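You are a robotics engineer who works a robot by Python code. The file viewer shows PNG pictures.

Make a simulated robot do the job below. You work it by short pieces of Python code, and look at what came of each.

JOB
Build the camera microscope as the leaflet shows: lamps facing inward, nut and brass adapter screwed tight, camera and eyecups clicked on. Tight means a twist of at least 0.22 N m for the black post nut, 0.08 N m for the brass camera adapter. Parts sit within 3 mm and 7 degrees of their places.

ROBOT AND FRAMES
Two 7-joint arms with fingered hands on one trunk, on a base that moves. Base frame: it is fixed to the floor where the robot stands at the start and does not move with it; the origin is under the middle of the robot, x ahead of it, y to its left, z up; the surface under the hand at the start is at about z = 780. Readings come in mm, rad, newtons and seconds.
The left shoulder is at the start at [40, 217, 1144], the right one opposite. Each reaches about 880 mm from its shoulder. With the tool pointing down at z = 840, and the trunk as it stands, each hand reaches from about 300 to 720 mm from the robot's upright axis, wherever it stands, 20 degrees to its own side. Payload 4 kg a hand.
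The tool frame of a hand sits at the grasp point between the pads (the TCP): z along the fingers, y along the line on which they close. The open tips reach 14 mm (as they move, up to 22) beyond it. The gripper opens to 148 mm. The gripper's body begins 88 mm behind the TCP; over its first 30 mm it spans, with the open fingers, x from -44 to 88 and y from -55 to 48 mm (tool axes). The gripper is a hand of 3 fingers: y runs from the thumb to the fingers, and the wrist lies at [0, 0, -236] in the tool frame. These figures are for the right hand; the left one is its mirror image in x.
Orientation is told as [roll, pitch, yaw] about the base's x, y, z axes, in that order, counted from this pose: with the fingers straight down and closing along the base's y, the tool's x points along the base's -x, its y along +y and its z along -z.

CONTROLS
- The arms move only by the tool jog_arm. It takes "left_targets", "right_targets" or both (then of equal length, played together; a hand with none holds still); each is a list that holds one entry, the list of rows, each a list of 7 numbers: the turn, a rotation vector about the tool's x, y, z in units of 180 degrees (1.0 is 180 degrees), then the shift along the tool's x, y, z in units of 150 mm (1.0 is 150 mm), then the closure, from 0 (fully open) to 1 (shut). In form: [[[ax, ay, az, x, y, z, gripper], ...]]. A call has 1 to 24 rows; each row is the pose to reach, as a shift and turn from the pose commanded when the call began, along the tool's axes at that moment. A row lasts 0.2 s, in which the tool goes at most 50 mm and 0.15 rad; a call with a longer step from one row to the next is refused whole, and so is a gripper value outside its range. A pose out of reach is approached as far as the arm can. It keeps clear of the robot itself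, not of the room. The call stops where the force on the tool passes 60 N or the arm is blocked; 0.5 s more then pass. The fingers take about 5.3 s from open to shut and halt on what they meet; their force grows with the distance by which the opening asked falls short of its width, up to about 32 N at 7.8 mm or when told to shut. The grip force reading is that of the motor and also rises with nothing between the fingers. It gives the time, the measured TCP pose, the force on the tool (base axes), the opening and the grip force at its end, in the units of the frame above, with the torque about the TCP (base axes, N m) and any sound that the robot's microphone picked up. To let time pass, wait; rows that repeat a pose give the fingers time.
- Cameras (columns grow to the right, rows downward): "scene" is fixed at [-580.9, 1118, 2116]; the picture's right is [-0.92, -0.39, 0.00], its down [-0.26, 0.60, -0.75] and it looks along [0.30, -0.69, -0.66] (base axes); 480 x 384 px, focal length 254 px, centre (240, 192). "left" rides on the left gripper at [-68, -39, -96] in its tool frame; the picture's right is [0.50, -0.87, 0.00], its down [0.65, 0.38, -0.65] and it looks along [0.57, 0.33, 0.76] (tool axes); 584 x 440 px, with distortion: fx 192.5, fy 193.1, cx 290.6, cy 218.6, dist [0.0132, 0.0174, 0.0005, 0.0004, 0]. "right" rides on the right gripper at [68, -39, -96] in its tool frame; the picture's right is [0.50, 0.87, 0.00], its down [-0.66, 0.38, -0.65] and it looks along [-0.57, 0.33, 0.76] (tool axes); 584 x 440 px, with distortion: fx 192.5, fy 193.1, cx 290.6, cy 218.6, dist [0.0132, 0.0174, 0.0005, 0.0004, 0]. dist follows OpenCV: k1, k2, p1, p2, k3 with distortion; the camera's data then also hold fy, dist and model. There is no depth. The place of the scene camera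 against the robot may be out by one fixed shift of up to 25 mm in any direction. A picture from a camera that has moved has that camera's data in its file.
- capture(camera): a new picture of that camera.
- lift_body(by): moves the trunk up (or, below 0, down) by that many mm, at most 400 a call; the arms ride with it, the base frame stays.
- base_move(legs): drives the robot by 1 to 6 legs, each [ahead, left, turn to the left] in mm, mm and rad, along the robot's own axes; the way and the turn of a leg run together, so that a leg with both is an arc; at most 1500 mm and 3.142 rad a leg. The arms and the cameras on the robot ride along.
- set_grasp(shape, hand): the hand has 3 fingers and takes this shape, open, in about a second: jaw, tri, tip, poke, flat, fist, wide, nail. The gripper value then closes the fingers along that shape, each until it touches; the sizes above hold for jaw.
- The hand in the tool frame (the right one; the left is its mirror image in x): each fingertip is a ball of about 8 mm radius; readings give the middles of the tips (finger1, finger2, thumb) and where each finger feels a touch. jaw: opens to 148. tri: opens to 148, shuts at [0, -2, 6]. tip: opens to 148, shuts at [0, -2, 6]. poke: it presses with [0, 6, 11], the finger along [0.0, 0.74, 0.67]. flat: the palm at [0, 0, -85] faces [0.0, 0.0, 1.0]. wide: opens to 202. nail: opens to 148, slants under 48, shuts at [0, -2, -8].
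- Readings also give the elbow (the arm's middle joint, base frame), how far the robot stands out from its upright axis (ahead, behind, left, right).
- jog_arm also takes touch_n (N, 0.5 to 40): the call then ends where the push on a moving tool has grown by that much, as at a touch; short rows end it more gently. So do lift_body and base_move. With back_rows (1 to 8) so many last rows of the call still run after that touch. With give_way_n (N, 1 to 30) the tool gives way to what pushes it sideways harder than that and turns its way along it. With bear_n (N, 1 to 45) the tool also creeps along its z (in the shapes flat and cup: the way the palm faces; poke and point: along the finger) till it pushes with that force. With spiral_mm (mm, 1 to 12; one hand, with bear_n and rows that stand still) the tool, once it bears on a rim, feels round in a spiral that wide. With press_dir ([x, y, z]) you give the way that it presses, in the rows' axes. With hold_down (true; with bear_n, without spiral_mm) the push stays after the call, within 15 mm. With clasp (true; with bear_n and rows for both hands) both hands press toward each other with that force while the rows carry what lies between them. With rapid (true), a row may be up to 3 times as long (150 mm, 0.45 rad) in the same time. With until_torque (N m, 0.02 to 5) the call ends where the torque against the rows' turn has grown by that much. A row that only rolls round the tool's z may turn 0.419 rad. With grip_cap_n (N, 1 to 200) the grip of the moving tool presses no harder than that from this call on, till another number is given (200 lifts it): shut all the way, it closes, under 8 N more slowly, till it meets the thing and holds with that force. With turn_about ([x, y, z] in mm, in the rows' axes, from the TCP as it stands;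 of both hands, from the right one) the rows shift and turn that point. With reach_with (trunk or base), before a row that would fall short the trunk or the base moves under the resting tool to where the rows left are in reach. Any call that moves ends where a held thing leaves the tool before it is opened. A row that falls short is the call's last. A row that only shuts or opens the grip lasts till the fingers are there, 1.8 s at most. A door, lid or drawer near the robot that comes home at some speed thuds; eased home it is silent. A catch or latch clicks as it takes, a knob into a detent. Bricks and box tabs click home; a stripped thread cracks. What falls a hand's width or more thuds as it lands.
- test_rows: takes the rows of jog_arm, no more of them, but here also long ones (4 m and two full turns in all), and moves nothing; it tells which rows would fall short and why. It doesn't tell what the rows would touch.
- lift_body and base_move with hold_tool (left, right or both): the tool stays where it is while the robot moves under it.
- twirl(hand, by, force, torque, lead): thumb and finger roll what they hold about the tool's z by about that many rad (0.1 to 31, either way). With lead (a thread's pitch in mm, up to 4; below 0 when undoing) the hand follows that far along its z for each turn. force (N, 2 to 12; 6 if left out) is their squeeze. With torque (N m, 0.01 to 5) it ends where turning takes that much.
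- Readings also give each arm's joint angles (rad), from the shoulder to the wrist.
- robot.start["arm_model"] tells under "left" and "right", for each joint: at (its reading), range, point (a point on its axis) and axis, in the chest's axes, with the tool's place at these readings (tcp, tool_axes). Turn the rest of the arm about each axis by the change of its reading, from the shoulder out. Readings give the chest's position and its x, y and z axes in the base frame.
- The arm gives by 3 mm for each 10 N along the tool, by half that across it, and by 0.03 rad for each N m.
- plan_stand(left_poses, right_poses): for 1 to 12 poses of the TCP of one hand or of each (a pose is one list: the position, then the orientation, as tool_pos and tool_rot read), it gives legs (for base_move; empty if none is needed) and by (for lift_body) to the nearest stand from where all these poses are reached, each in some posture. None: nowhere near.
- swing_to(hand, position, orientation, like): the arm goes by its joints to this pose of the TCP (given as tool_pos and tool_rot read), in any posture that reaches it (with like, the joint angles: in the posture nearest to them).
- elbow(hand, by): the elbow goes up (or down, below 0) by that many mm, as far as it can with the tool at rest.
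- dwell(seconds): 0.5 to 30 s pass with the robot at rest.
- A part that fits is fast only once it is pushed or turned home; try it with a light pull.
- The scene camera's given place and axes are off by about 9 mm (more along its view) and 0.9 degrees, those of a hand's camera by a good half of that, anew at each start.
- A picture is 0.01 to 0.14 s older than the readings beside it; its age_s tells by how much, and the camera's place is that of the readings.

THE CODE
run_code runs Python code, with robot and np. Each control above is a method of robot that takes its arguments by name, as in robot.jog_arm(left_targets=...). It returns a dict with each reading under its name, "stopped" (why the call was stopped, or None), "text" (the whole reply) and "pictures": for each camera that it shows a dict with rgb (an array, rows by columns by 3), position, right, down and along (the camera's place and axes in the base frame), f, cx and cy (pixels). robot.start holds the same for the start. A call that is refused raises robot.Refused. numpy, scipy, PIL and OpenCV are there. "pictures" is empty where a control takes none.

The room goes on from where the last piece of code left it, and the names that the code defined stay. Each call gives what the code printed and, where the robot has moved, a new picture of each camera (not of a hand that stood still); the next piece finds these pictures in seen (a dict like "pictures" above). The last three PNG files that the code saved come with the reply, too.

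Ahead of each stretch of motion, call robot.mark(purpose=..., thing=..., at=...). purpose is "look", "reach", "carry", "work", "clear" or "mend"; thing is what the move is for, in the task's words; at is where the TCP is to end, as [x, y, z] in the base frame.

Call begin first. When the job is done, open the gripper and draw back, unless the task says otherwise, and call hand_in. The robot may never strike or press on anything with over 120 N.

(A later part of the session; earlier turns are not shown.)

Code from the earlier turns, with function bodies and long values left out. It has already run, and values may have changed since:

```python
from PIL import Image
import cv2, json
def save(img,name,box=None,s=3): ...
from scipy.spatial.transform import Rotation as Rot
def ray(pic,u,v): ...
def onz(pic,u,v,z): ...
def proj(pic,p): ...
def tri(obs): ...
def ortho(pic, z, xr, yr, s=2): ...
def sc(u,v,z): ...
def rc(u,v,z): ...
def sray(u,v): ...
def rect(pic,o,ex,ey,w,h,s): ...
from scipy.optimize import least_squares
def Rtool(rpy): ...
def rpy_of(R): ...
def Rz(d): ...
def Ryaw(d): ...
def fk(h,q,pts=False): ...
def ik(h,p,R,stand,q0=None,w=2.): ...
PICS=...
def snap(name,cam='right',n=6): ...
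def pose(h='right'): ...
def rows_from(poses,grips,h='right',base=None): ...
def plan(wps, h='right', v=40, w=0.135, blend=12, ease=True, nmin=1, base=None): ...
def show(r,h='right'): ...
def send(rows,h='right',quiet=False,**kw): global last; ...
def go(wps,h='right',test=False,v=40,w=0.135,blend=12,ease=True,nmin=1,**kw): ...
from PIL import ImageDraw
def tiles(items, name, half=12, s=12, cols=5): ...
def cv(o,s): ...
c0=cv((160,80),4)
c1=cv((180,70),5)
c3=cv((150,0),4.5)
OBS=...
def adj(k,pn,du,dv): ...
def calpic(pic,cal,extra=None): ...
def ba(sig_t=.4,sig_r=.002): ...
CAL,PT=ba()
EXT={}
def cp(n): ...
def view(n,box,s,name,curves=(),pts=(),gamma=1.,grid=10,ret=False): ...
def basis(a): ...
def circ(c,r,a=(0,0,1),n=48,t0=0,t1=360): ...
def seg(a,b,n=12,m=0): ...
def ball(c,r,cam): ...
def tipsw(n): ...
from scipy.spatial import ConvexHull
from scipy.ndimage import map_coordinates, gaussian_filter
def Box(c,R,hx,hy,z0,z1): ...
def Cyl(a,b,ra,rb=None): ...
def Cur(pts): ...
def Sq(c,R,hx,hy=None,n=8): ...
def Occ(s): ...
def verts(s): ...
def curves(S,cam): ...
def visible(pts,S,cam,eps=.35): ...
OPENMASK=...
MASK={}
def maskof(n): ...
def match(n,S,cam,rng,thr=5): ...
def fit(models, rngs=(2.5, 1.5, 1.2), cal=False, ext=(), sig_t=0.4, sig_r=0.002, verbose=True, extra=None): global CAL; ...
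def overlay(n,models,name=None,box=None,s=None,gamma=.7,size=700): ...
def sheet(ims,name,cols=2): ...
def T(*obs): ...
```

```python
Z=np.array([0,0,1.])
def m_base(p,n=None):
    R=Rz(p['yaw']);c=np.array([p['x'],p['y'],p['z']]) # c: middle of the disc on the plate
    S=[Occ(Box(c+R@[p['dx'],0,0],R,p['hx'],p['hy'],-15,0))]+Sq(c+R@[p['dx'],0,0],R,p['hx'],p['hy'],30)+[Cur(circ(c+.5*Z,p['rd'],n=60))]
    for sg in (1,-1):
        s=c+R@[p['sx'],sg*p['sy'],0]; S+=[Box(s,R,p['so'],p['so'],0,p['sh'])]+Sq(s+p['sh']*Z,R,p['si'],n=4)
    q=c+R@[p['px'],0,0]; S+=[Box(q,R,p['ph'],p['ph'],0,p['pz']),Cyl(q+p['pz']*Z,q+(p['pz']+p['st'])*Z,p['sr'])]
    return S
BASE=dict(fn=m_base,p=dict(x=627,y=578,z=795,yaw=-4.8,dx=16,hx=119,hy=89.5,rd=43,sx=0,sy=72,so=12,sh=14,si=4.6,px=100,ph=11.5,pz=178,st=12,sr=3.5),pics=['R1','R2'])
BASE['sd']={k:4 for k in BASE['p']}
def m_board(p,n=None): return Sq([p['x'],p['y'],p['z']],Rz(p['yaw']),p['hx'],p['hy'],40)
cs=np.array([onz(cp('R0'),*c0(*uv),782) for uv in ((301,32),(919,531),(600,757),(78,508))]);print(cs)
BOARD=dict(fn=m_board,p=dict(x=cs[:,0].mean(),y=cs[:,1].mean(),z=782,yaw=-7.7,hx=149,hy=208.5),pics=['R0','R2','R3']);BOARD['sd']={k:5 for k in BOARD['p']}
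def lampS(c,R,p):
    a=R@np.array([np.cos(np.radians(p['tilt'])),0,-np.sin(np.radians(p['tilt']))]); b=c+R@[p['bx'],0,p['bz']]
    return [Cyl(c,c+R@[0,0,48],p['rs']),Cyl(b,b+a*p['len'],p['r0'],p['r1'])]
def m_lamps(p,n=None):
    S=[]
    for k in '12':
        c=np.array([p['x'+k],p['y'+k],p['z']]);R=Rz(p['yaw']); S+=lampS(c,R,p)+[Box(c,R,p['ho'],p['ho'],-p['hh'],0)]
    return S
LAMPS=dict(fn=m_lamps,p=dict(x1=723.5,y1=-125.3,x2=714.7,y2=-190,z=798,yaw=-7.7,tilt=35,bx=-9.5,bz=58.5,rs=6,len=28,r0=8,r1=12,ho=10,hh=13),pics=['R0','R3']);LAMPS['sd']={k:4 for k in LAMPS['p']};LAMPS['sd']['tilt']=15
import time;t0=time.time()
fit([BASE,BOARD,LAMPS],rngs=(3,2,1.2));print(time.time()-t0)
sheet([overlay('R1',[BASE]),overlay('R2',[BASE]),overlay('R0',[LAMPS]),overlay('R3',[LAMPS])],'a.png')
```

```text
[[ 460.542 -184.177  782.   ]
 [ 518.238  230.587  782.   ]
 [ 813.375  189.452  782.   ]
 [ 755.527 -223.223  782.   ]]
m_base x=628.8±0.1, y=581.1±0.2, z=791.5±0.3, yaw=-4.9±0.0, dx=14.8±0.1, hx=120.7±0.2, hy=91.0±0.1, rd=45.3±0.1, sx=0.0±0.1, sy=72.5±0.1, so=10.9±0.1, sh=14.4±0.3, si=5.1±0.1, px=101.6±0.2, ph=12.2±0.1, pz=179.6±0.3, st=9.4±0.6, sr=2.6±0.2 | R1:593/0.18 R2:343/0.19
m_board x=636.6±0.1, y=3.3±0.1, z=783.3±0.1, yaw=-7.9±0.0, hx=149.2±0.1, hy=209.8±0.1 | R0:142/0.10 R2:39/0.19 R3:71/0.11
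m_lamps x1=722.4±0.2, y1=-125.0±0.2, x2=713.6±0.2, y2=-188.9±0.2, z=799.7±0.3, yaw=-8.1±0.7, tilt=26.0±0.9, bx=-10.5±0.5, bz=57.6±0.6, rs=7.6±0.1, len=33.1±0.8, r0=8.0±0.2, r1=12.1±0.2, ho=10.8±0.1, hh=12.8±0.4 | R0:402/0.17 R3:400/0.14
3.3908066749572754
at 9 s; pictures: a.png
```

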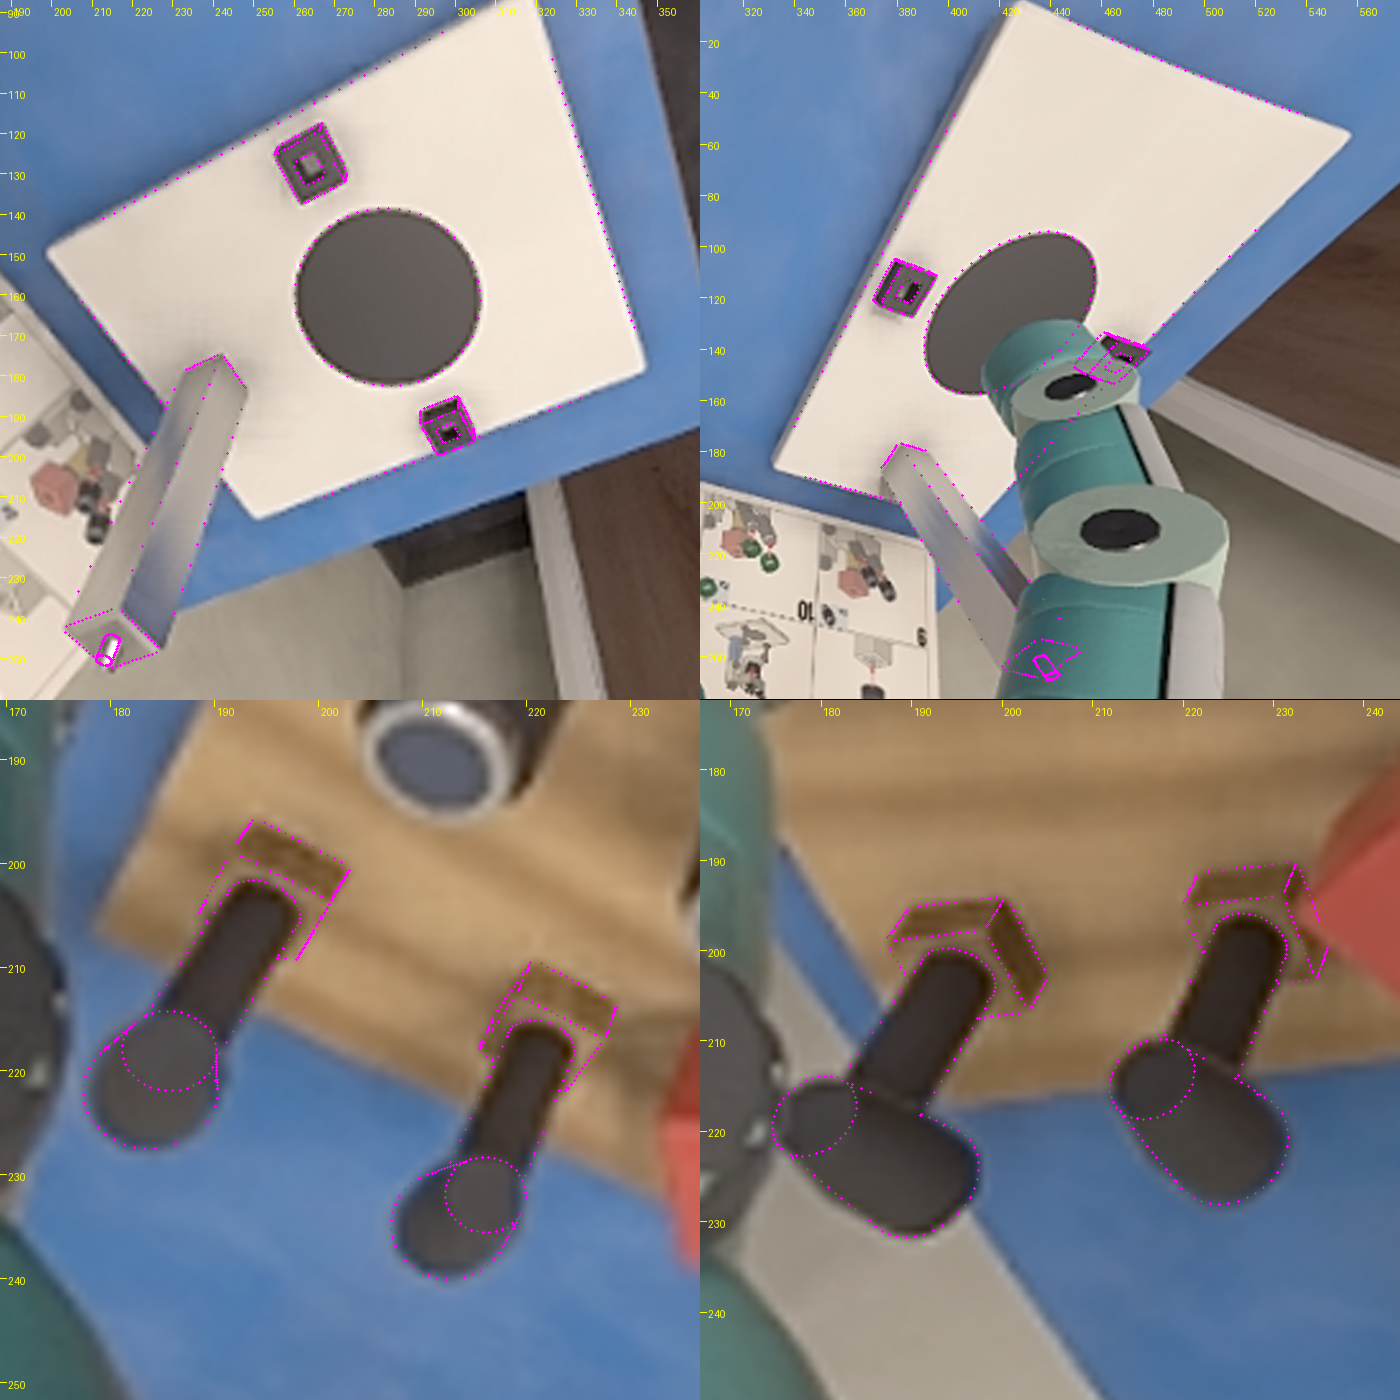

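```python
def mk(fn,pics,sd=4,fixed=(),**p): return dict(fn=fn,p=p,pics=pics,sd={k:sd for k in p if k not in fixed})
print('nut',T(('R0',*c0(545,324)),('R3',*c3(228,115))),'cup1',T(('R0',*c0(657,426)),('R3',*c3(568,100))),'cup2',T(('R0',*c0(634,702)),('R3',*c3(1059,725))))
print('ring',T(('R0',*c0(641,579)),('R3',*c3(832,468))),'tubeR',T(('R0',*c0(455,752)),('R3',*c3(636,941))))
print('headc',T(('R0',*c0(383,737)),('R3',*c3(615,1029))),T(('R0',*c0(437,650)),('R3',*c3(592,840))))
view('R0',(245,180,350,295),10,'a.png',gamma=.7)
view('R3',(265,150,370,240),11,'b.png',gamma=.7)
view('R2',(0,0,190,190),6,'c.png',gamma=.7)
```

```text
nut (array([508. , -42.3, 803.3]), array([ 0.5, -0.1, -0.2,  1.1])) cup1 (array([526.8,  37.3, 803.7]), array([ 0.6, -0.1, -0.5,  1.6])) cup2 (array([724.9, 160.9, 798.1]), array([ 0.4, -0.1, -0.5,  0.6]))
ring (array([617.5,  89.7, 807.3]), array([ 0.2, -0.1, -0.3,  0.5])) tubeR (array([692.3,   8.5, 914. ]), array([ 0.1, -0.1, -0.1,  0.3]))
headc (array([751.7, -15. , 877.9]), array([-0.8,  0.8,  0.3, -1.6])) (array([695.3,  -7.5, 847.7]), array([-0.1,  0.1,  0.1, -0.2]))
at 9 s; pictures: a.png, b.png, c.png
```

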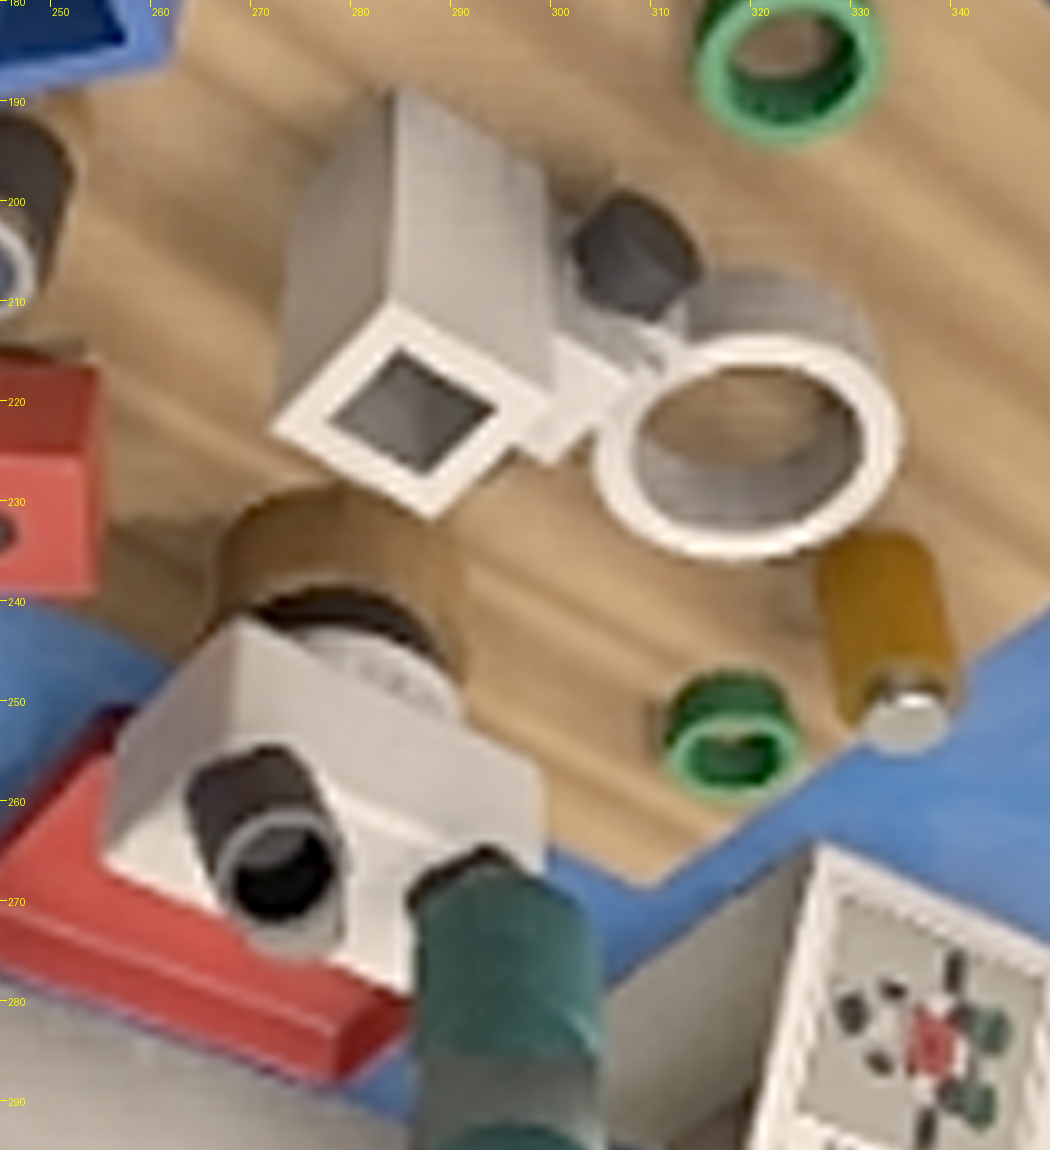

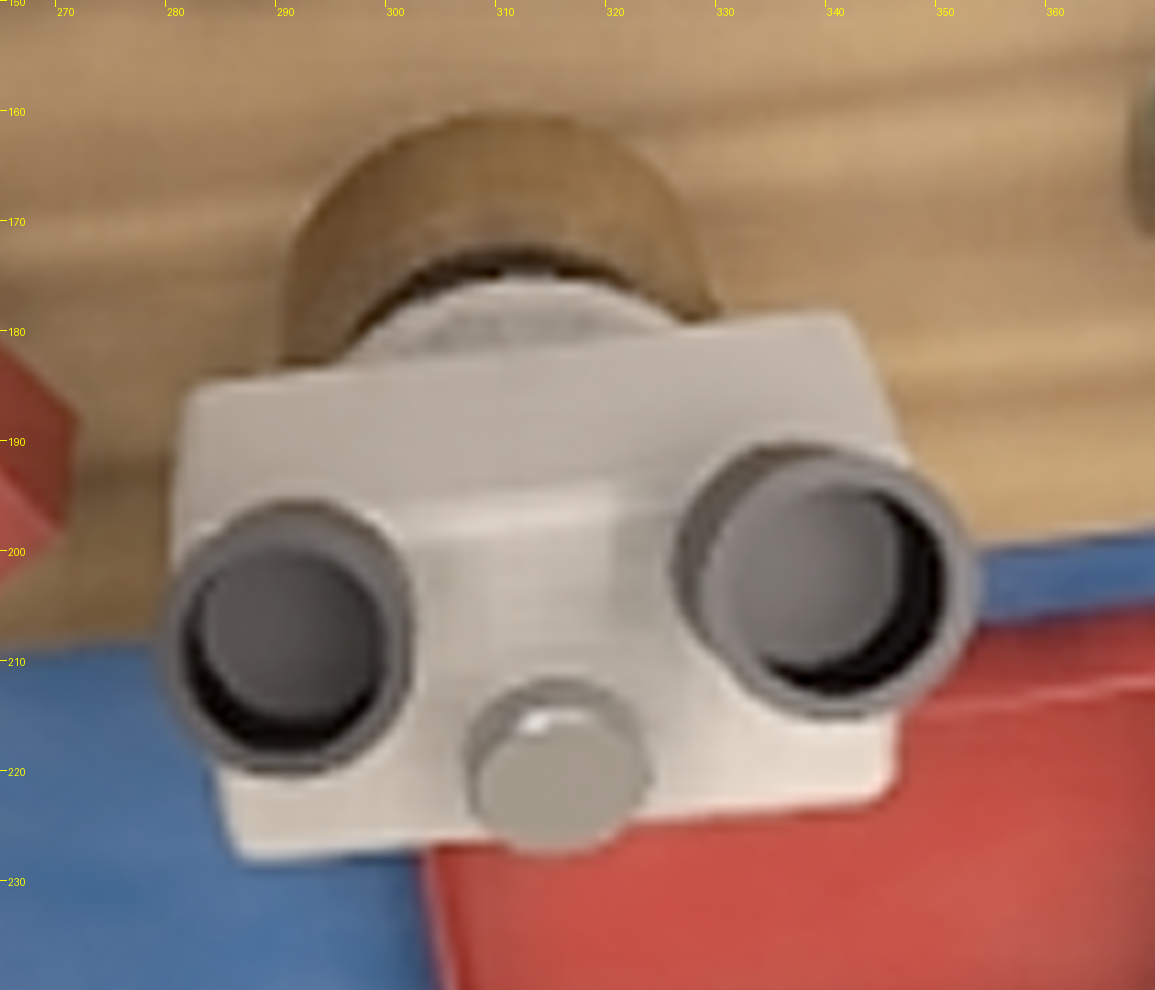

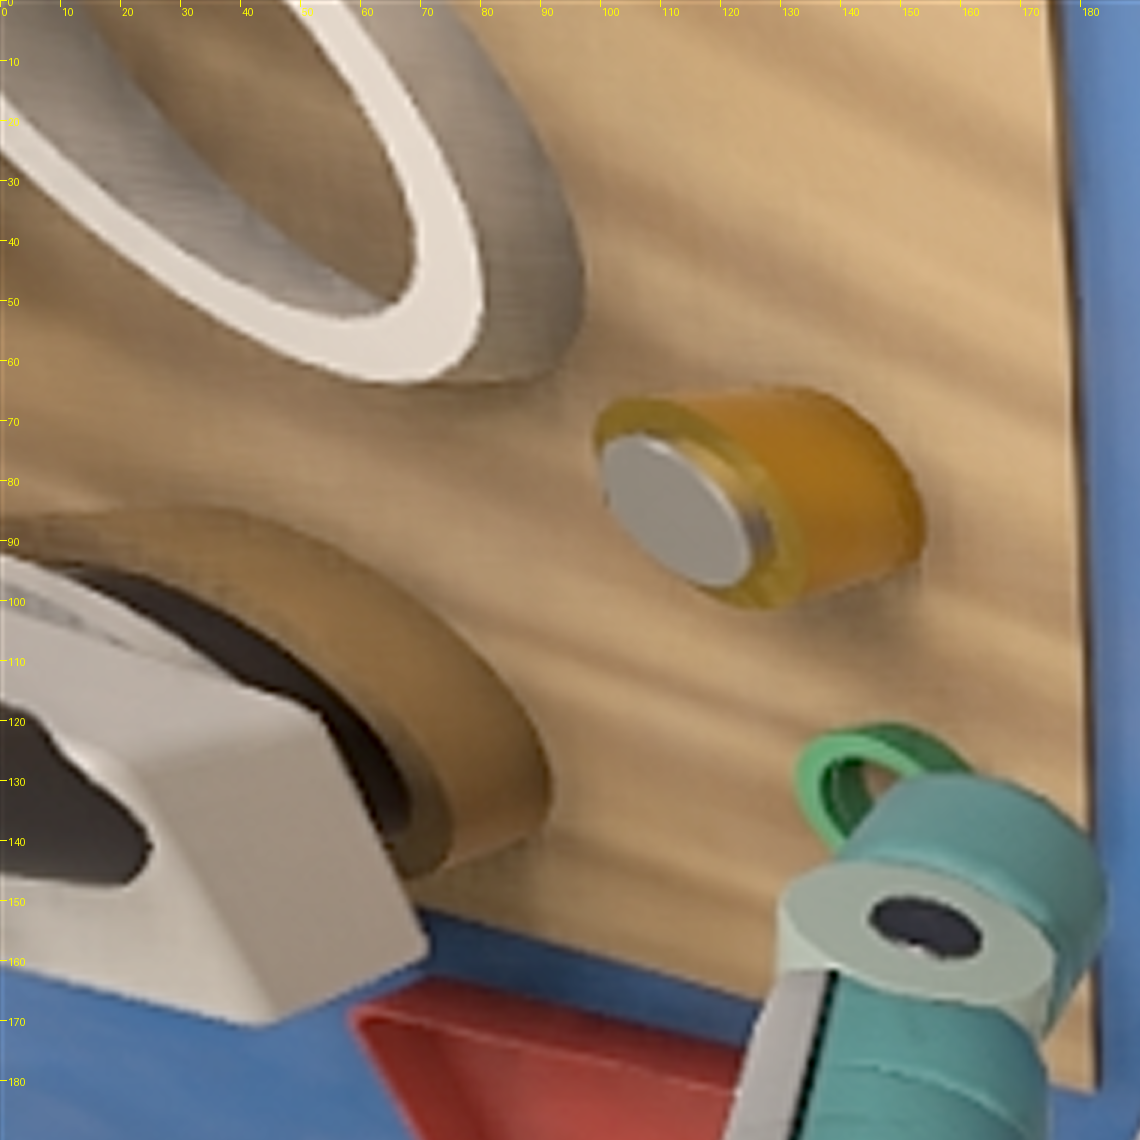

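```python
def fr(p):
    R=Rot.from_euler('xy',[p.get('rx',0),p.get('ry',0)],degrees=True).as_matrix()@Rz(p.get('yaw',0)); c=np.array([p['x'],p['y'],p['z']])
    return c,R,(lambda x,y,z:c+R@np.array([x,y,z],float))
def m_spacer(p,n=None):
    c,R,L=fr(p); return [Box(c,R,p['h'],p['h'],-p['len'],0)]+Sq(c,R,p['hi'])
def m_arm(p,n=None):
    c,R,L=fr(p); a=R@Z
    return [Box(c,R,p['h'],p['h'],-p['len'],0)]+Sq(c,R,p['hi'])+[Cyl(L(p['d'],0,-p['len']),L(p['d'],0,-p['rz']),p['ro']),Cur(circ(L(p['d'],0,-p['rz']),p['ri'],a)),Occ(Box(L(38,0,0),R,17,19,-p['len'],-30)),Occ(Box(L(58,0,0),R,10,19,-p['len'],-p['rz']+1))]
def m_cup(p,n=None):
    c,R,L=fr(p); return [Cyl(L(0,0,-p['len']),c,p['r']),Cur(circ(c,p['ri'],R@Z))]
def m_nut(p,n=None):
    c,R,L=fr(p); return [Cyl(L(0,0,-p['len']),c,p['r'])]
def m_brass(p,n=None):
    c,R,L=fr(p); return [Cyl(L(0,0,-p['l1']),c,p['r1']),Cyl(L(0,0,-p['len']),L(0,0,-p['l1']),p['r'])]
def m_cam(p,n=None):
    c,R,L=fr(p); return [Box(c,R,p['h'],p['h'],-p['len'],0),Cur(circ(c,p['rd'],R@Z,20))]
def m_ep(p,n=None):
    c,R,L=fr(p); return [Cur(circ(c,p['rl'],R@Z)),Cyl(L(0,0,-p['l1']),L(0,0,-.5),p['r1']),Cyl(L(0,0,-p['len']),L(0,0,-p['l1']),p['r'])]
def tubes(p):
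    c,R,L=fr(p); t=np.radians(p['tilt']); a=R@np.array([-np.sin(t),0,np.cos(t)]); return [L(p['tx'],sg*p['ty'],p['tz']) for sg in (1,-1)],a
def m_head(p,n=None):
    c,R,L=fr(p); S=[Box(L(p['bx'],0,0),R,p['hx'],p['hy'],-p['hz'],0),Cyl(L(p['sx'],0,0),L(p['sx'],0,p['sz']),p['sr'])]
    tt,a=tubes(p)
    for m in tt: S+=[Cyl(m-42*a,m,p['to']),Cur(circ(m,p['ti'],a))]
    if p.get('holder',1): S+=[Cyl([c[0],c[1],p['z0']],[c[0],c[1],p['z1']],p['hr']),Occ(Cyl(L(0,0,-70),L(0,0,-30),27))]
    return S
print(T(('R0',274.5,272),('R3',315.5,220.8)),T(('R2',52.5,118.5),('R3',342,177.8)),T(('R2',43,171),('R3',346,222.7)))
SPACER=mk(m_spacer,['R0','R3'],x=540.1,y=-112.6,z=887,yaw=41,h=17.5,hi=12.5,len=102)
ARM=mk(m_arm,['R0','R3','R2'],x=604.3,y=-10,z=866,yaw=82,h=20.7,hi=12.5,len=81,d=100.5,rz=59,ro=36,ri=27.5)
CUP1=mk(m_cup,['R0','R3'],x=527.3,y=37.3,z=802,r=18,ri=13,len=17)
CUP2=mk(m_cup,['R0','R3','R2'],x=724.5,y=160.5,z=800,r=18,ri=13,len=16)
NUT=mk(m_nut,['R0','R3'],x=508,y=-42.3,z=802,r=17,len=17)
BRASS=mk(m_brass,['R0','R3','R2'],x=656.3,y=162.1,z=837,r1=11,l1=8,r=16.5,len=52)
CAMR=mk(m_cam,['R0','R3'],x=712,y=-66,z=832.5,yaw=33,h=22,len=34,rd=6)
EP1=mk(m_ep,['R0','R3'],x=631.6,y=-97.9,z=845,rl=9,r1=12,l1=7,r=14.5,len=40)
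e2=onz(cp('R0'),211.2,190.3,845)
EP2=mk(m_ep,['R0'],x=e2[0],y=e2[1],z=845,rl=9,r1=12,l1=7,r=14.5,len=40);EP2['sd']['z']=.3
HEAD=mk(m_head,['R0','R3','R2'],x=728,y=33,z=880,yaw=-7.9,bx=0,hx=27,hy=45,hz=32,sx=10,sz=12,sr=12,tx=-32,ty=30,tz=34,tilt=35,to=14.5,ti=11.5,z0=784,z1=812,hr=34)
for m in (SPACER,ARM,CUP1,CUP2,NUT,BRASS,CAMR,EP1,EP2,HEAD): fit([m],rngs=(3,2.5,2,1.2))
ALL=[SPACER,ARM,CUP1,CUP2,NUT,BRASS,CAMR,EP1,EP2,HEAD]
overlay('R0',ALL,'a.png',size=1300);overlay('R3',ALL,'b.png',box=(85,0,425,240),size=1500);overlay('R2',ALL,'c.png',box=(0,0,180,180),size=900)
```

```text
(array([741.4,  33.1, 889. ]), array([-0.2,  0.2,  0.1, -0.5])) (array([709.9,  84.1, 843.3]), array([ 0. , -0.5,  0. ,  0.4])) (array([764.6,  76.7, 882.4]), array([-0.,  0., -0., -0.]))
m_spacer x=540.0±0.0, y=-112.8±0.1, z=886.7±0.1, yaw=41.3±0.2, h=17.6±0.0, hi=12.5±0.1, len=99.3±0.4 | R0:140/0.19 R3:139/0.11
m_arm x=604.2±0.1, y=-10.0±0.1, z=865.9±0.2, yaw=81.7±0.1, h=20.8±0.1, hi=12.5±0.1, len=81.8±0.3, d=100.4±0.1, rz=57.3±0.3, ro=37.6±0.1, ri=28.8±0.1 | R0:237/0.20 R3:224/0.19 R2:68/0.25
m_cup x=527.4±0.1, y=38.0±0.1, z=805.0±0.4, r=19.3±0.1, ri=14.2±0.1, len=14.2±0.9 | R0:134/0.23 R3:116/0.11
m_cup x=724.9±0.2, y=161.3±0.1, z=800.8±0.3, r=19.4±0.1, ri=14.3±0.1, len=15.1±0.5 | R0:127/0.22 R3:135/0.17 R2:44/0.31
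m_nut x=509.1±0.1, y=-42.1±0.1, z=807.7±0.4, r=16.6±0.1, len=25.7±0.7 | R0:87/0.46 R3:72/0.23
m_brass x=656.4±0.1, y=162.0±0.1, z=836.4±0.2, r1=11.3±0.1, l1=7.8±0.2, r=17.0±0.1, len=53.1±0.4 | R0:152/0.22 R3:167/0.39 R2:164/0.20
m_cam x=712.5±0.3, y=-66.0±0.2, z=830.9±0.4, yaw=25.4±0.4, h=23.2±0.1, len=33.7±0.5, rd=7.7±0.3 | R0:123/0.19 R3:124/0.20
m_ep x=631.2±0.1, y=-97.4±0.1, z=844.2±0.3, rl=9.8±0.1, r1=13.0±0.1, l1=3.6±0.4, r=15.6±0.1, len=36.0±0.5 | R0:218/0.19 R3:220/0.16
m_ep x=622.5±0.3, y=-161.3±0.1, z=845.0±0.3, rl=9.8±0.2, r1=10.0±0.2, l1=6.5±0.5, r=15.4±0.2, len=37.1±0.8 | R0:221/0.13
m_head x=732.6±0.1, y=34.4±0.1, z=881.7±0.2, yaw=-7.7±0.1, bx=-2.4±0.2, hx=29.2±0.1, hy=46.0±0.2, hz=35.3±0.4, sx=10.7±0.5, sz=7.7±0.6, sr=12.6±0.2, tx=-34.8±0.3, ty=30.1±0.1, tz=29.0±0.5, tilt=31.9±0.4, to=15.4±0.1, ti=13.2±0.1, z0=782.7±0.3, z1=813.0±0.3, hr=36.1±0.1 | R0:291/0.34 R3:398/0.28 R2:94/0.18
at 9 s; pictures: a.png, b.png, c.png
```

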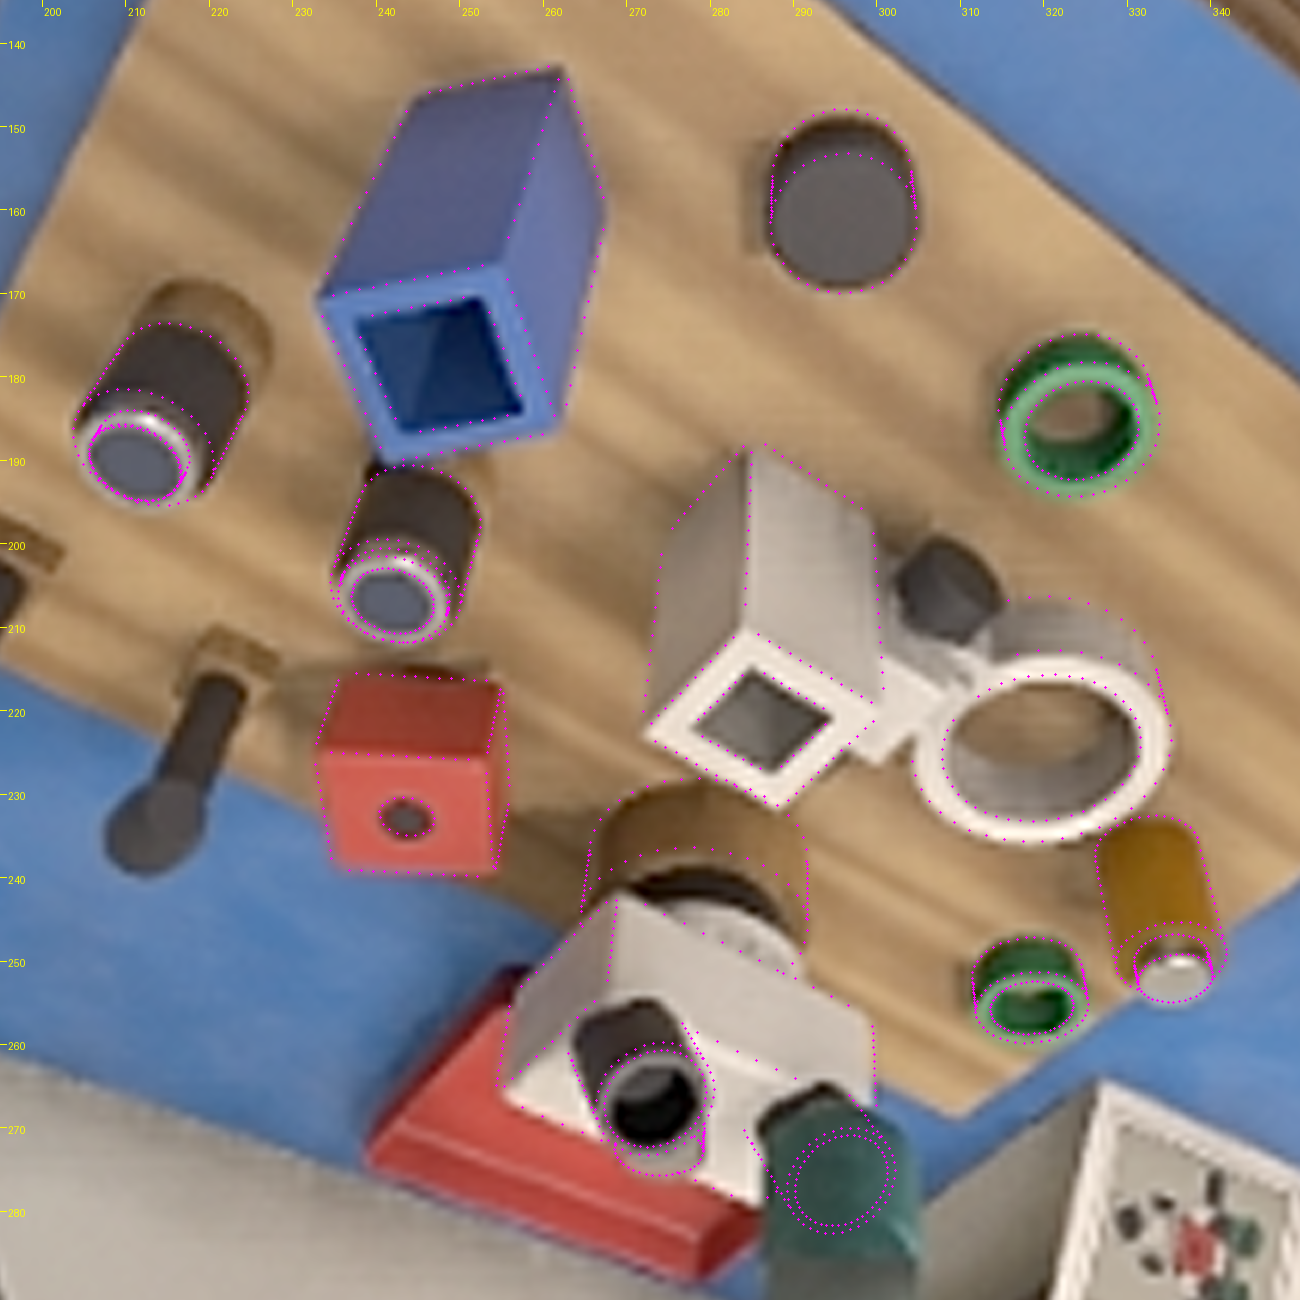

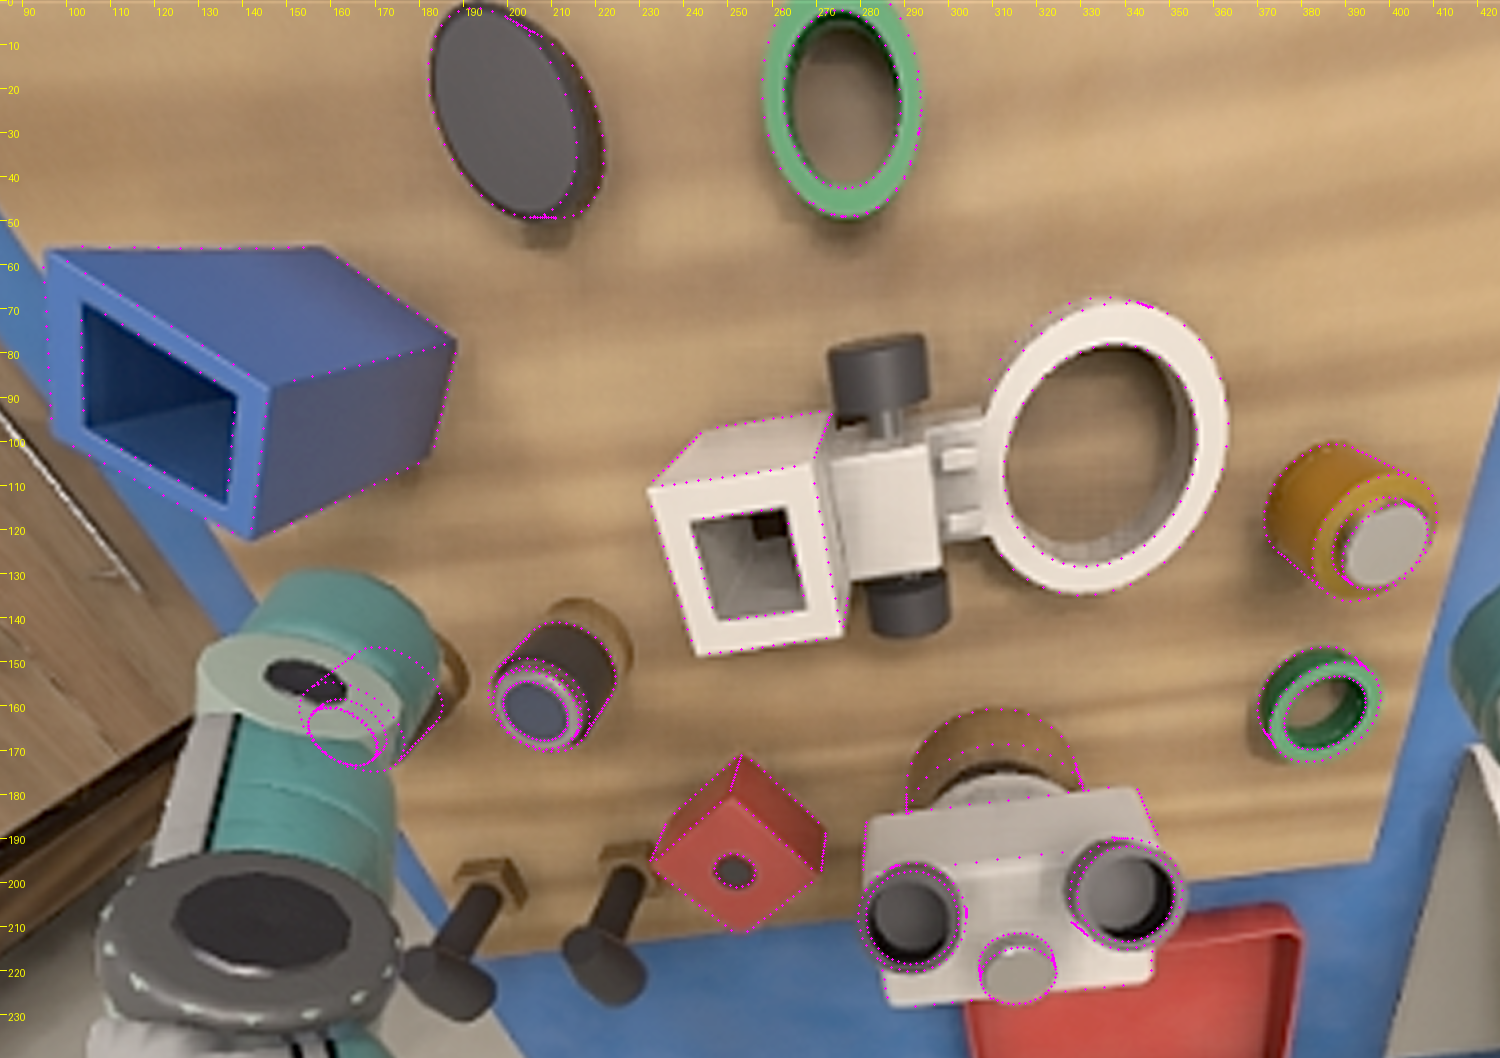

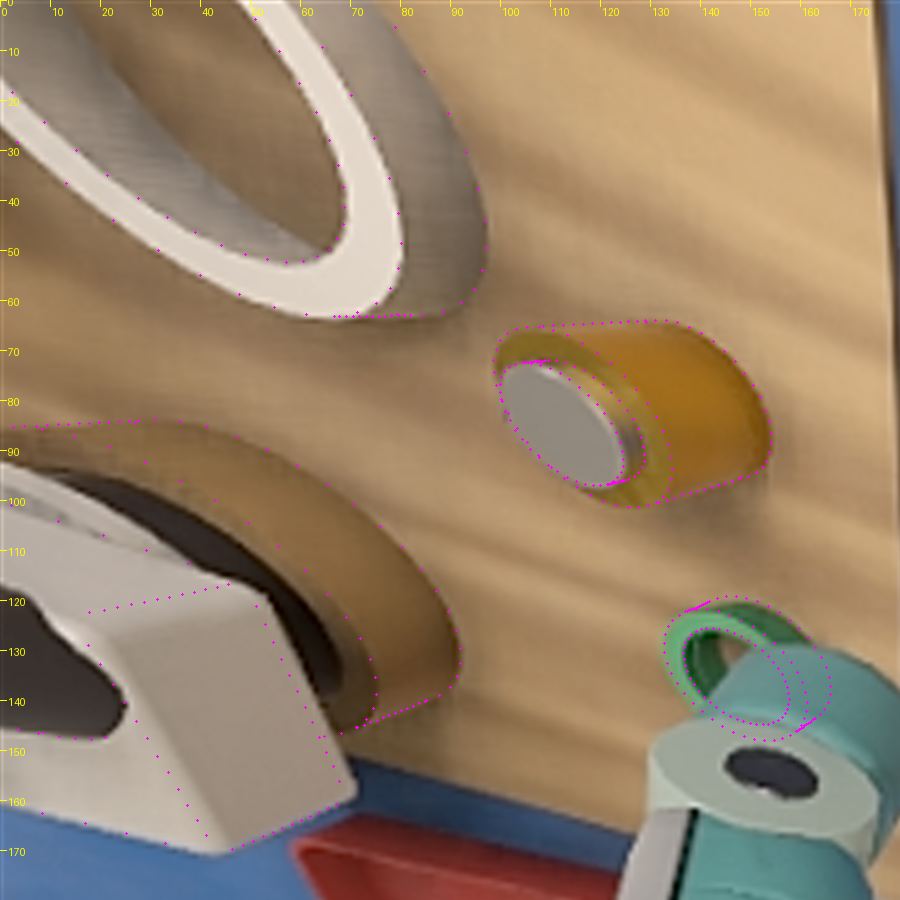

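```python
t0=time.time()
fit([BASE,BOARD,SPACER,ARM,BRASS,CUP1,CUP2,EP1],rngs=(1.5,1.2),cal=True,ext=['R0','R1','R2','R3']);print(time.time()-t0)
```

```text
CAL [-3.907 -1.947 -1.652] [-0.148 -0.27   0.012] sd [0.631 1.123 1.147] [0.075 0.078 0.08 ]
R0 [-0.214 -0.057  0.11 ] [-0.012 -0.031  0.032]
R1 [0.124 0.017 0.004] [ 0.107 -0.084 -0.019]
R2 [-0.208 -0.167  0.086] [-0.026  0.124 -0.024]
R3 [ 0.383  0.039 -0.201] [0.045 0.009 0.007]
m_base x=625.6±1.1, y=580.0±1.4, z=795.7±2.5, yaw=-4.8±0.1, dx=14.7±0.2, hx=119.4±0.8, hy=89.9±0.6, rd=44.8±0.3, sx=-0.1±0.1, sy=71.9±0.5, so=10.7±0.1, sh=14.5±0.3, si=5.1±0.1, px=100.3±0.7, ph=12.0±0.1, pz=178.1±1.2, st=8.7±0.6, sr=2.3±0.3 | R1:598/0.12 R2:343/0.11
m_board x=634.5±0.7, y=5.2±0.6, z=784.6±1.4, yaw=-7.7±0.1, hx=149.7±0.2, hy=209.9±0.3 | R0:142/0.09 R2:39/0.09 R3:76/0.09
m_spacer x=539.5±0.6, y=-111.6±0.6, z=884.7±1.4, yaw=41.3±0.2, h=17.7±0.0, hi=12.5±0.1, len=99.9±0.4 | R0:139/0.10 R3:139/0.10
m_arm x=603.8±0.6, y=-7.7±0.6, z=864.6±1.4, yaw=82.2±0.1, h=20.9±0.1, hi=12.5±0.1, len=79.7±0.4, d=100.3±0.2, rz=55.0±0.4, ro=37.1±0.1, ri=28.4±0.1 | R0:241/0.10 R3:223/0.10 R2:69/0.09
m_brass x=654.4±0.7, y=164.1±0.6, z=837.4±1.4, r1=11.3±0.1, l1=7.6±0.2, r=16.8±0.1, len=53.2±0.3 | R0:154/0.13 R3:172/0.23 R2:162/0.18
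m_cup x=526.7±0.6, y=40.3±0.6, z=802.8±1.5, r=19.5±0.1, ri=14.3±0.1, len=14.0±0.9 | R0:134/0.10 R3:116/0.11
m_cup x=723.0±0.8, y=163.5±0.7, z=802.5±1.5, r=19.4±0.1, ri=14.3±0.1, len=15.1±0.4 | R0:124/0.21 R3:135/0.10 R2:45/0.18
m_ep x=631.3±0.6, y=-95.7±0.6, z=842.6±1.5, rl=9.8±0.1, r1=13.2±0.1, l1=3.7±0.4, r=15.7±0.1, len=36.1±0.5 | R0:217/0.20 R3:221/0.15
5.109869003295898
at 9 s; pictures: none, as the robot has not moved
```

```python
def G(w): return float(np.clip(1-w/148,0,1))
robot.mark(purpose="reach",thing="lamp",at=[729,-126,895])
go([((722,-112,950),Ryaw(-38),G(56)),((729,-126,895),None,None)],v=30)
R4,c=snap('R4')
view('R4',(150,60,450,330),4.5,'a.png',gamma=.7,curves=[ball(t,8,cp('R4')) for t in tipsw('R4')],grid=20)
```

```text
t 11.5 stop: None | pos [726.9, -127.8, 897.7] rot deg [ -0.23  -0.06 -38.04] | F [0.1, 0.9, -0.4] T [0.02, 0.01, 0.02] | w 55.2 gf 0.0 
  tips [[29.3, 16.9, 5.1], [-30.4, 18.2, 6.8], [-0.4, -34.8, 6.3]] q [1.653, 1.731, -1.662, 1.325, -2.192, 1.892, 1.752]
  > right joints allow a turn about the tool's z of: [1.222, -4.712]
at 12 s; pictures: scene, right, a.png
```

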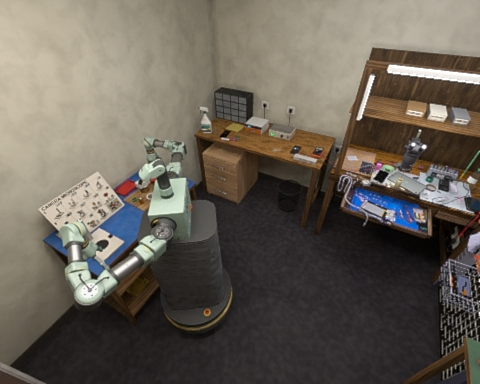

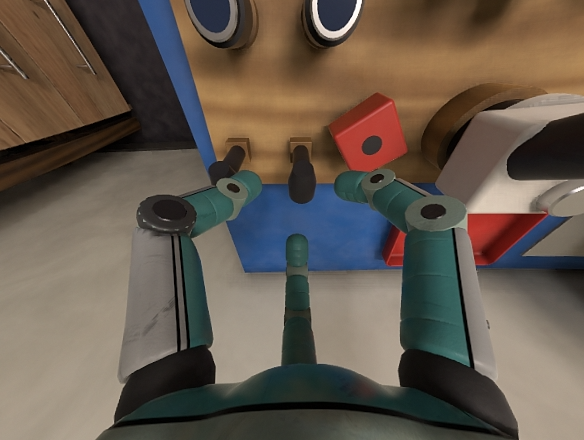

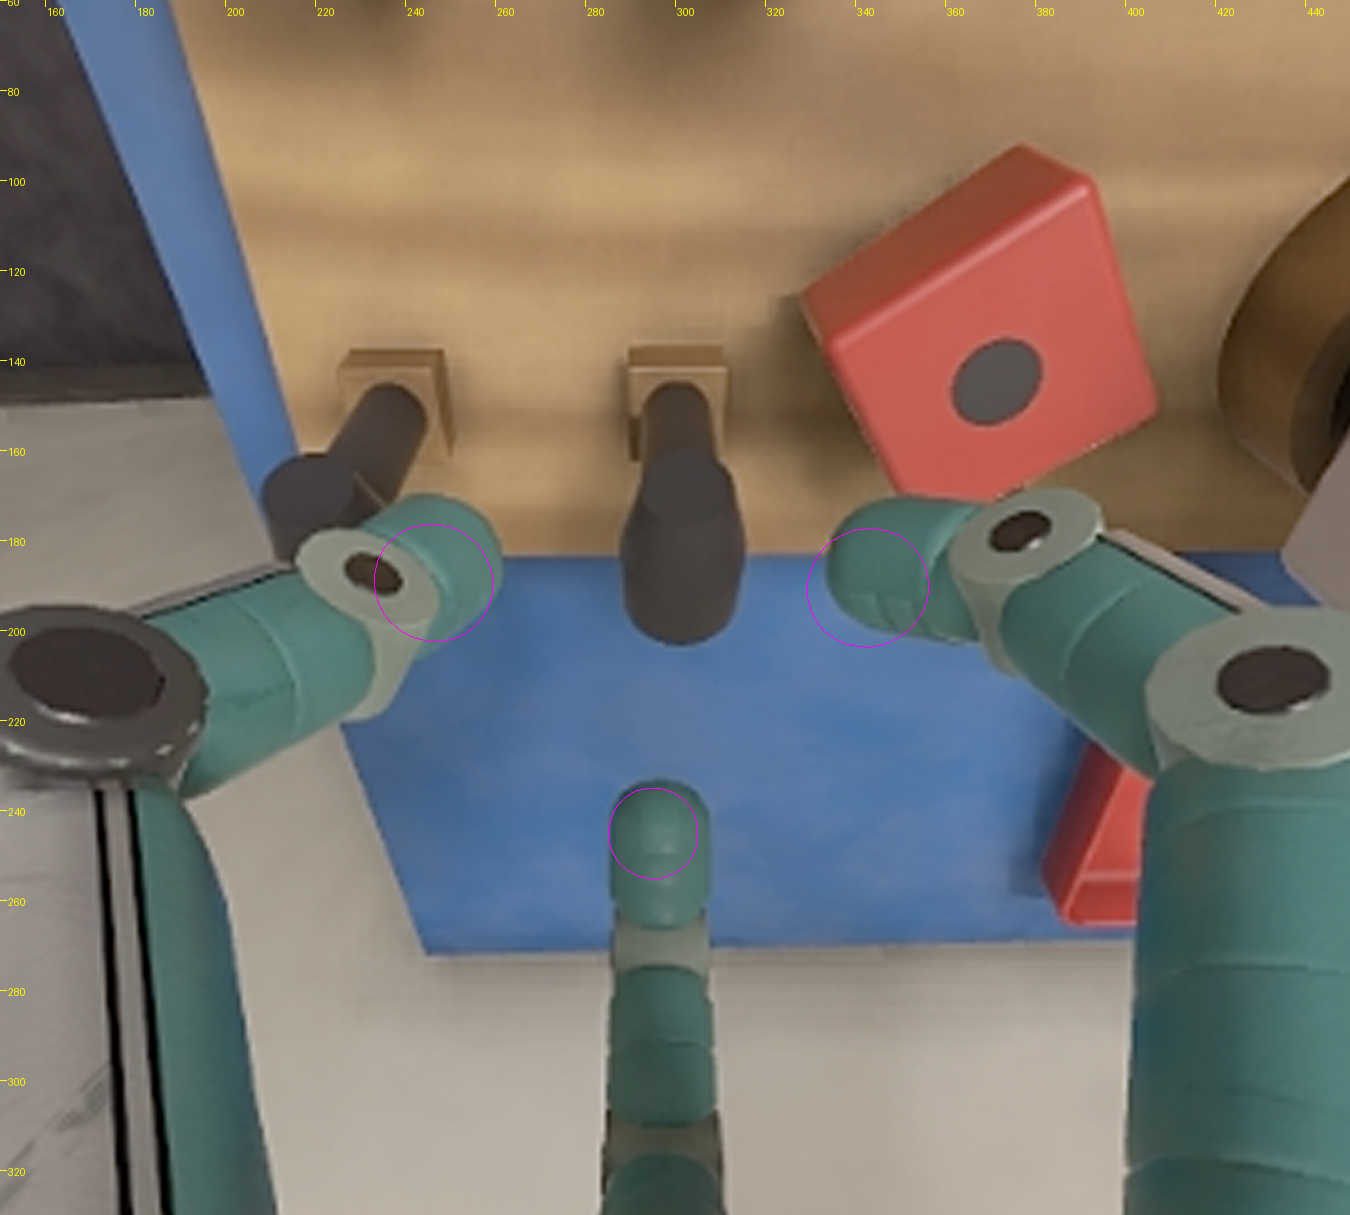

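```python
def intool(n,u,v,nrm,off):
    o,r=ray(cp(n),u,v); p=PICS[n];R=Rtool(p['tr']); o=R.T@(o-p['tp']); r=R.T@r; nrm=np.array(nrm); return o+r*(off-o@nrm)/(r@nrm)
for n,u,v in (('R1',466.5,211),('R4',432.5,211),('R1',447.7,154.4),('R4',376.7,178),('R1',465,380),('R4',455,375)):
    q=intool(n,u,v,[.5,-.866,0],9.5);print('f1',n,round(q@[.866,.5,0],1),round(q[2],1))
for n,u,v in (('R1',144.5,209.5),('R4',169,211),('R1',154,154.5),('R4',233,187.5)):
    q=intool(n,u,v,[1,0,0],9.5);print('th',n,q)
def fingermask(n,rt=10.5):
    p=PICS[n];R=Rtool(p['tr']);cam=cp(n);polys=[]
    for t in p['tips']:
        t=np.array(t);rr=np.linalg.norm(t[:2]);e=np.r_[t[:2]/rr,0]; mid=e*(np.interp(rr,[8,35,82],[55,66,80]))+[0,0,-42]; b=e*55+[0,0,-85]
        for a,ra,b_,rb in ((t,rt,mid,17),(mid,16,b,15)):
            uv=np.r_[proj(cam,ball(p['tp']+R@a,ra,cam)),proj(cam,ball(p['tp']+R@b_,rb,cam))]
            polys.append(cv2.convexHull(np.round(uv).astype(np.int32))[:,0].tolist())
    MASK[n]=polys+[[(90,440),(110,370),(500,360),(510,440)]]
fingermask('R4')
TIPARC={}
def m_tips(p,n):
    n0=n[:-1]; cam=cp(n0); S=[]
    for t,(a0,a1) in zip(tipsw(n0),TIPARC.get(n0,((110,260),(-170,-10),(-100,30)))):
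        if a0==a1: continue
        d=t-cam['position'];D=np.linalg.norm(d);d/=D; e1=cam['right']-d*(cam['right']@d);e1/=np.linalg.norm(e1);e2=np.cross(d,e1)
        r=p['r'];th=np.radians(np.linspace(a0,a1,8))[:,None]
        S.append(Cur(t-d*r*r/D+r*np.sqrt(1-r*r/D/D)*(np.cos(th)*e1+np.sin(th)*e2)))
    return S
def tipview(n): PICS[n+'t']=PICS[n];MASK[n+'t']=[]
tipview('R4');tipview('R1');TIPARC['R1']=((170,240),(-170,-10),(-60,10))
TIPS=mk(m_tips,['R4t','R1t'],r=9)
CAL=np.r_[-5,-.5,-.5,np.radians([0,-.3,.05])]
for m in (LAMPS,CAMR,BOARD,EP1,EP2): m['pics'].append('R4')
MASK['R0']=OPENMASK
fit([TIPS],rngs=(3,2),cal=True)
CAL=np.r_[-5,-.5,-.5,np.radians([0,-.3,.05])];EXT={}
for m in [BASE,BOARD,SPACER,ARM,BRASS,CUP1,CUP2,EP1,LAMPS,CAMR]: fit([m],rngs=(3,2),verbose=False)
fit([BASE,BOARD,SPACER,ARM,BRASS,CUP1,CUP2,EP1,LAMPS,CAMR,TIPS],rngs=(2,1.5,1.2),cal=True,ext=['R0','R1','R2','R3','R4'])
im=overlay('R4',[LAMPS,CAMR,BOARD,EP1],box=(150,0,450,300),size=1200)
d=ImageDraw.Draw(im)
for poly in MASK['R4']: d.line([((x-150)*4,y*4) for x,y in poly+poly[:1]],fill=(255,255,0))
for t in tipsw('R4'): d.line([((x-150)*4,y*4) for x,y in proj(cp('R4'),ball(t,TIPS['p']['r'],cp('R4')))],fill=(0,255,0))
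im.save('a.png')
```

```text
f1 R1 67.0 -46.2
f1 R4 60.8 -41.8
f1 R1 78.1 -15.6
f1 R4 51.8 -10.1
f1 R1 43.3 -85.5
f1 R4 42.7 -85.5
th R1 [  9.5   -64.687 -44.263]
th R4 [  9.5   -59.704 -41.041]
th R1 [  9.5   -76.589 -13.743]
th R4 [  9.5   -42.69  -11.299]
CAL [-4.147  0.683 -2.804] [ 0.263 -0.691  0.065] sd [1.026 0.459 0.419] [0.119 0.376 0.147]
m_tips r=8.9±0.2 | R4t:19/1.03 R1t:24/0.12
CAL [-4.773 -0.378 -1.421] [-0.071 -0.407  0.109] sd [0.179 0.326 0.398] [0.062 0.065 0.052]
R0 [-0.613  0.249 -0.125] [ 0.057 -0.003  0.116]
R1 [ 0.073 -0.222  0.104] [ 0.121 -0.029 -0.046]
R2 [-0.171 -0.094 -0.011] [-0.019  0.105 -0.005]
R3 [ 0.229  0.24  -0.353] [ 0.167 -0.023  0.061]
R4 [ 0.515 -0.356  0.344] [-0.248  0.032 -0.07 ]
m_base x=627.7±0.6, y=580.7±1.1, z=793.9±1.9, yaw=-5.0±0.1, dx=14.7±0.2, hx=120.3±0.6, hy=90.5±0.5, rd=45.2±0.2, sx=-0.0±0.1, sy=72.4±0.4, so=10.8±0.1, sh=14.5±0.3, si=5.1±0.1, px=101.1±0.6, ph=12.1±0.1, pz=179.4±1.0, st=11.1±1.3, sr=0.6±0.3 | R1:613/0.13 R2:342/0.11
m_board x=635.0±0.3, y=4.6±0.3, z=785.5±0.6, yaw=-7.8±0.1, hx=149.3±0.2, hy=209.6±0.2 | R0:142/0.09 R2:40/0.11 R3:75/0.10 R4:24/0.12
m_spacer x=539.9±0.3, y=-111.9±0.3, z=886.0±0.6, yaw=41.2±0.2, h=17.7±0.0, hi=12.5±0.1, len=99.9±0.4 | R0:139/0.10 R3:139/0.11
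m_arm x=604.1±0.3, y=-8.4±0.3, z=865.8±0.6, yaw=82.1±0.1, h=20.8±0.1, hi=12.5±0.1, len=80.1±0.4, d=100.2±0.2, rz=55.3±0.4, ro=37.1±0.1, ri=28.4±0.1 | R0:241/0.10 R3:223/0.10 R2:69/0.10
m_brass x=655.1±0.3, y=163.2±0.3, z=838.2±0.6, r1=11.4±0.1, l1=7.5±0.2, r=16.8±0.1, len=53.1±0.3 | R0:154/0.18 R3:172/0.22 R2:160/0.17
m_cup x=527.3±0.3, y=39.6±0.3, z=804.2±0.7, r=19.5±0.1, ri=14.2±0.1, len=14.0±0.9 | R0:134/0.10 R3:116/0.10
m_cup x=723.7±0.4, y=162.4±0.3, z=803.4±0.7, r=19.4±0.1, ri=14.3±0.1, len=15.2±0.4 | R0:122/0.21 R3:135/0.10 R2:44/0.15
m_ep x=631.4±0.3, y=-96.4±0.3, z=843.5±0.6, rl=9.9±0.1, r1=12.8±0.1, l1=3.6±0.3, r=15.6±0.1, len=36.4±0.5 | R0:218/0.21 R3:221/0.19 R4:88/0.52
m_lamps x1=722.7±0.4, y1=-123.3±0.3, x2=713.8±0.4, y2=-187.5±0.4, z=799.7±0.7, yaw=-7.6±0.4, tilt=26.4±0.8, bx=-9.6±0.4, bz=58.0±0.5, rs=7.7±0.1, len=32.1±0.7, r0=8.6±0.1, r1=12.0±0.2, ho=10.8±0.1, hh=12.7±0.4 | R0:400/0.20 R3:412/0.17 R4:260/0.38
m_cam x=713.7±0.4, y=-65.0±0.3, z=829.8±0.6, yaw=25.6±0.3, h=23.5±0.1, len=33.9±0.5, rd=8.0±0.2 | R0:125/0.31 R3:124/0.21 R4:39/0.22
m_tips r=9.0±0.2 | R4t:14/0.29 R1t:23/0.22
at 12 s; pictures: a.png
```

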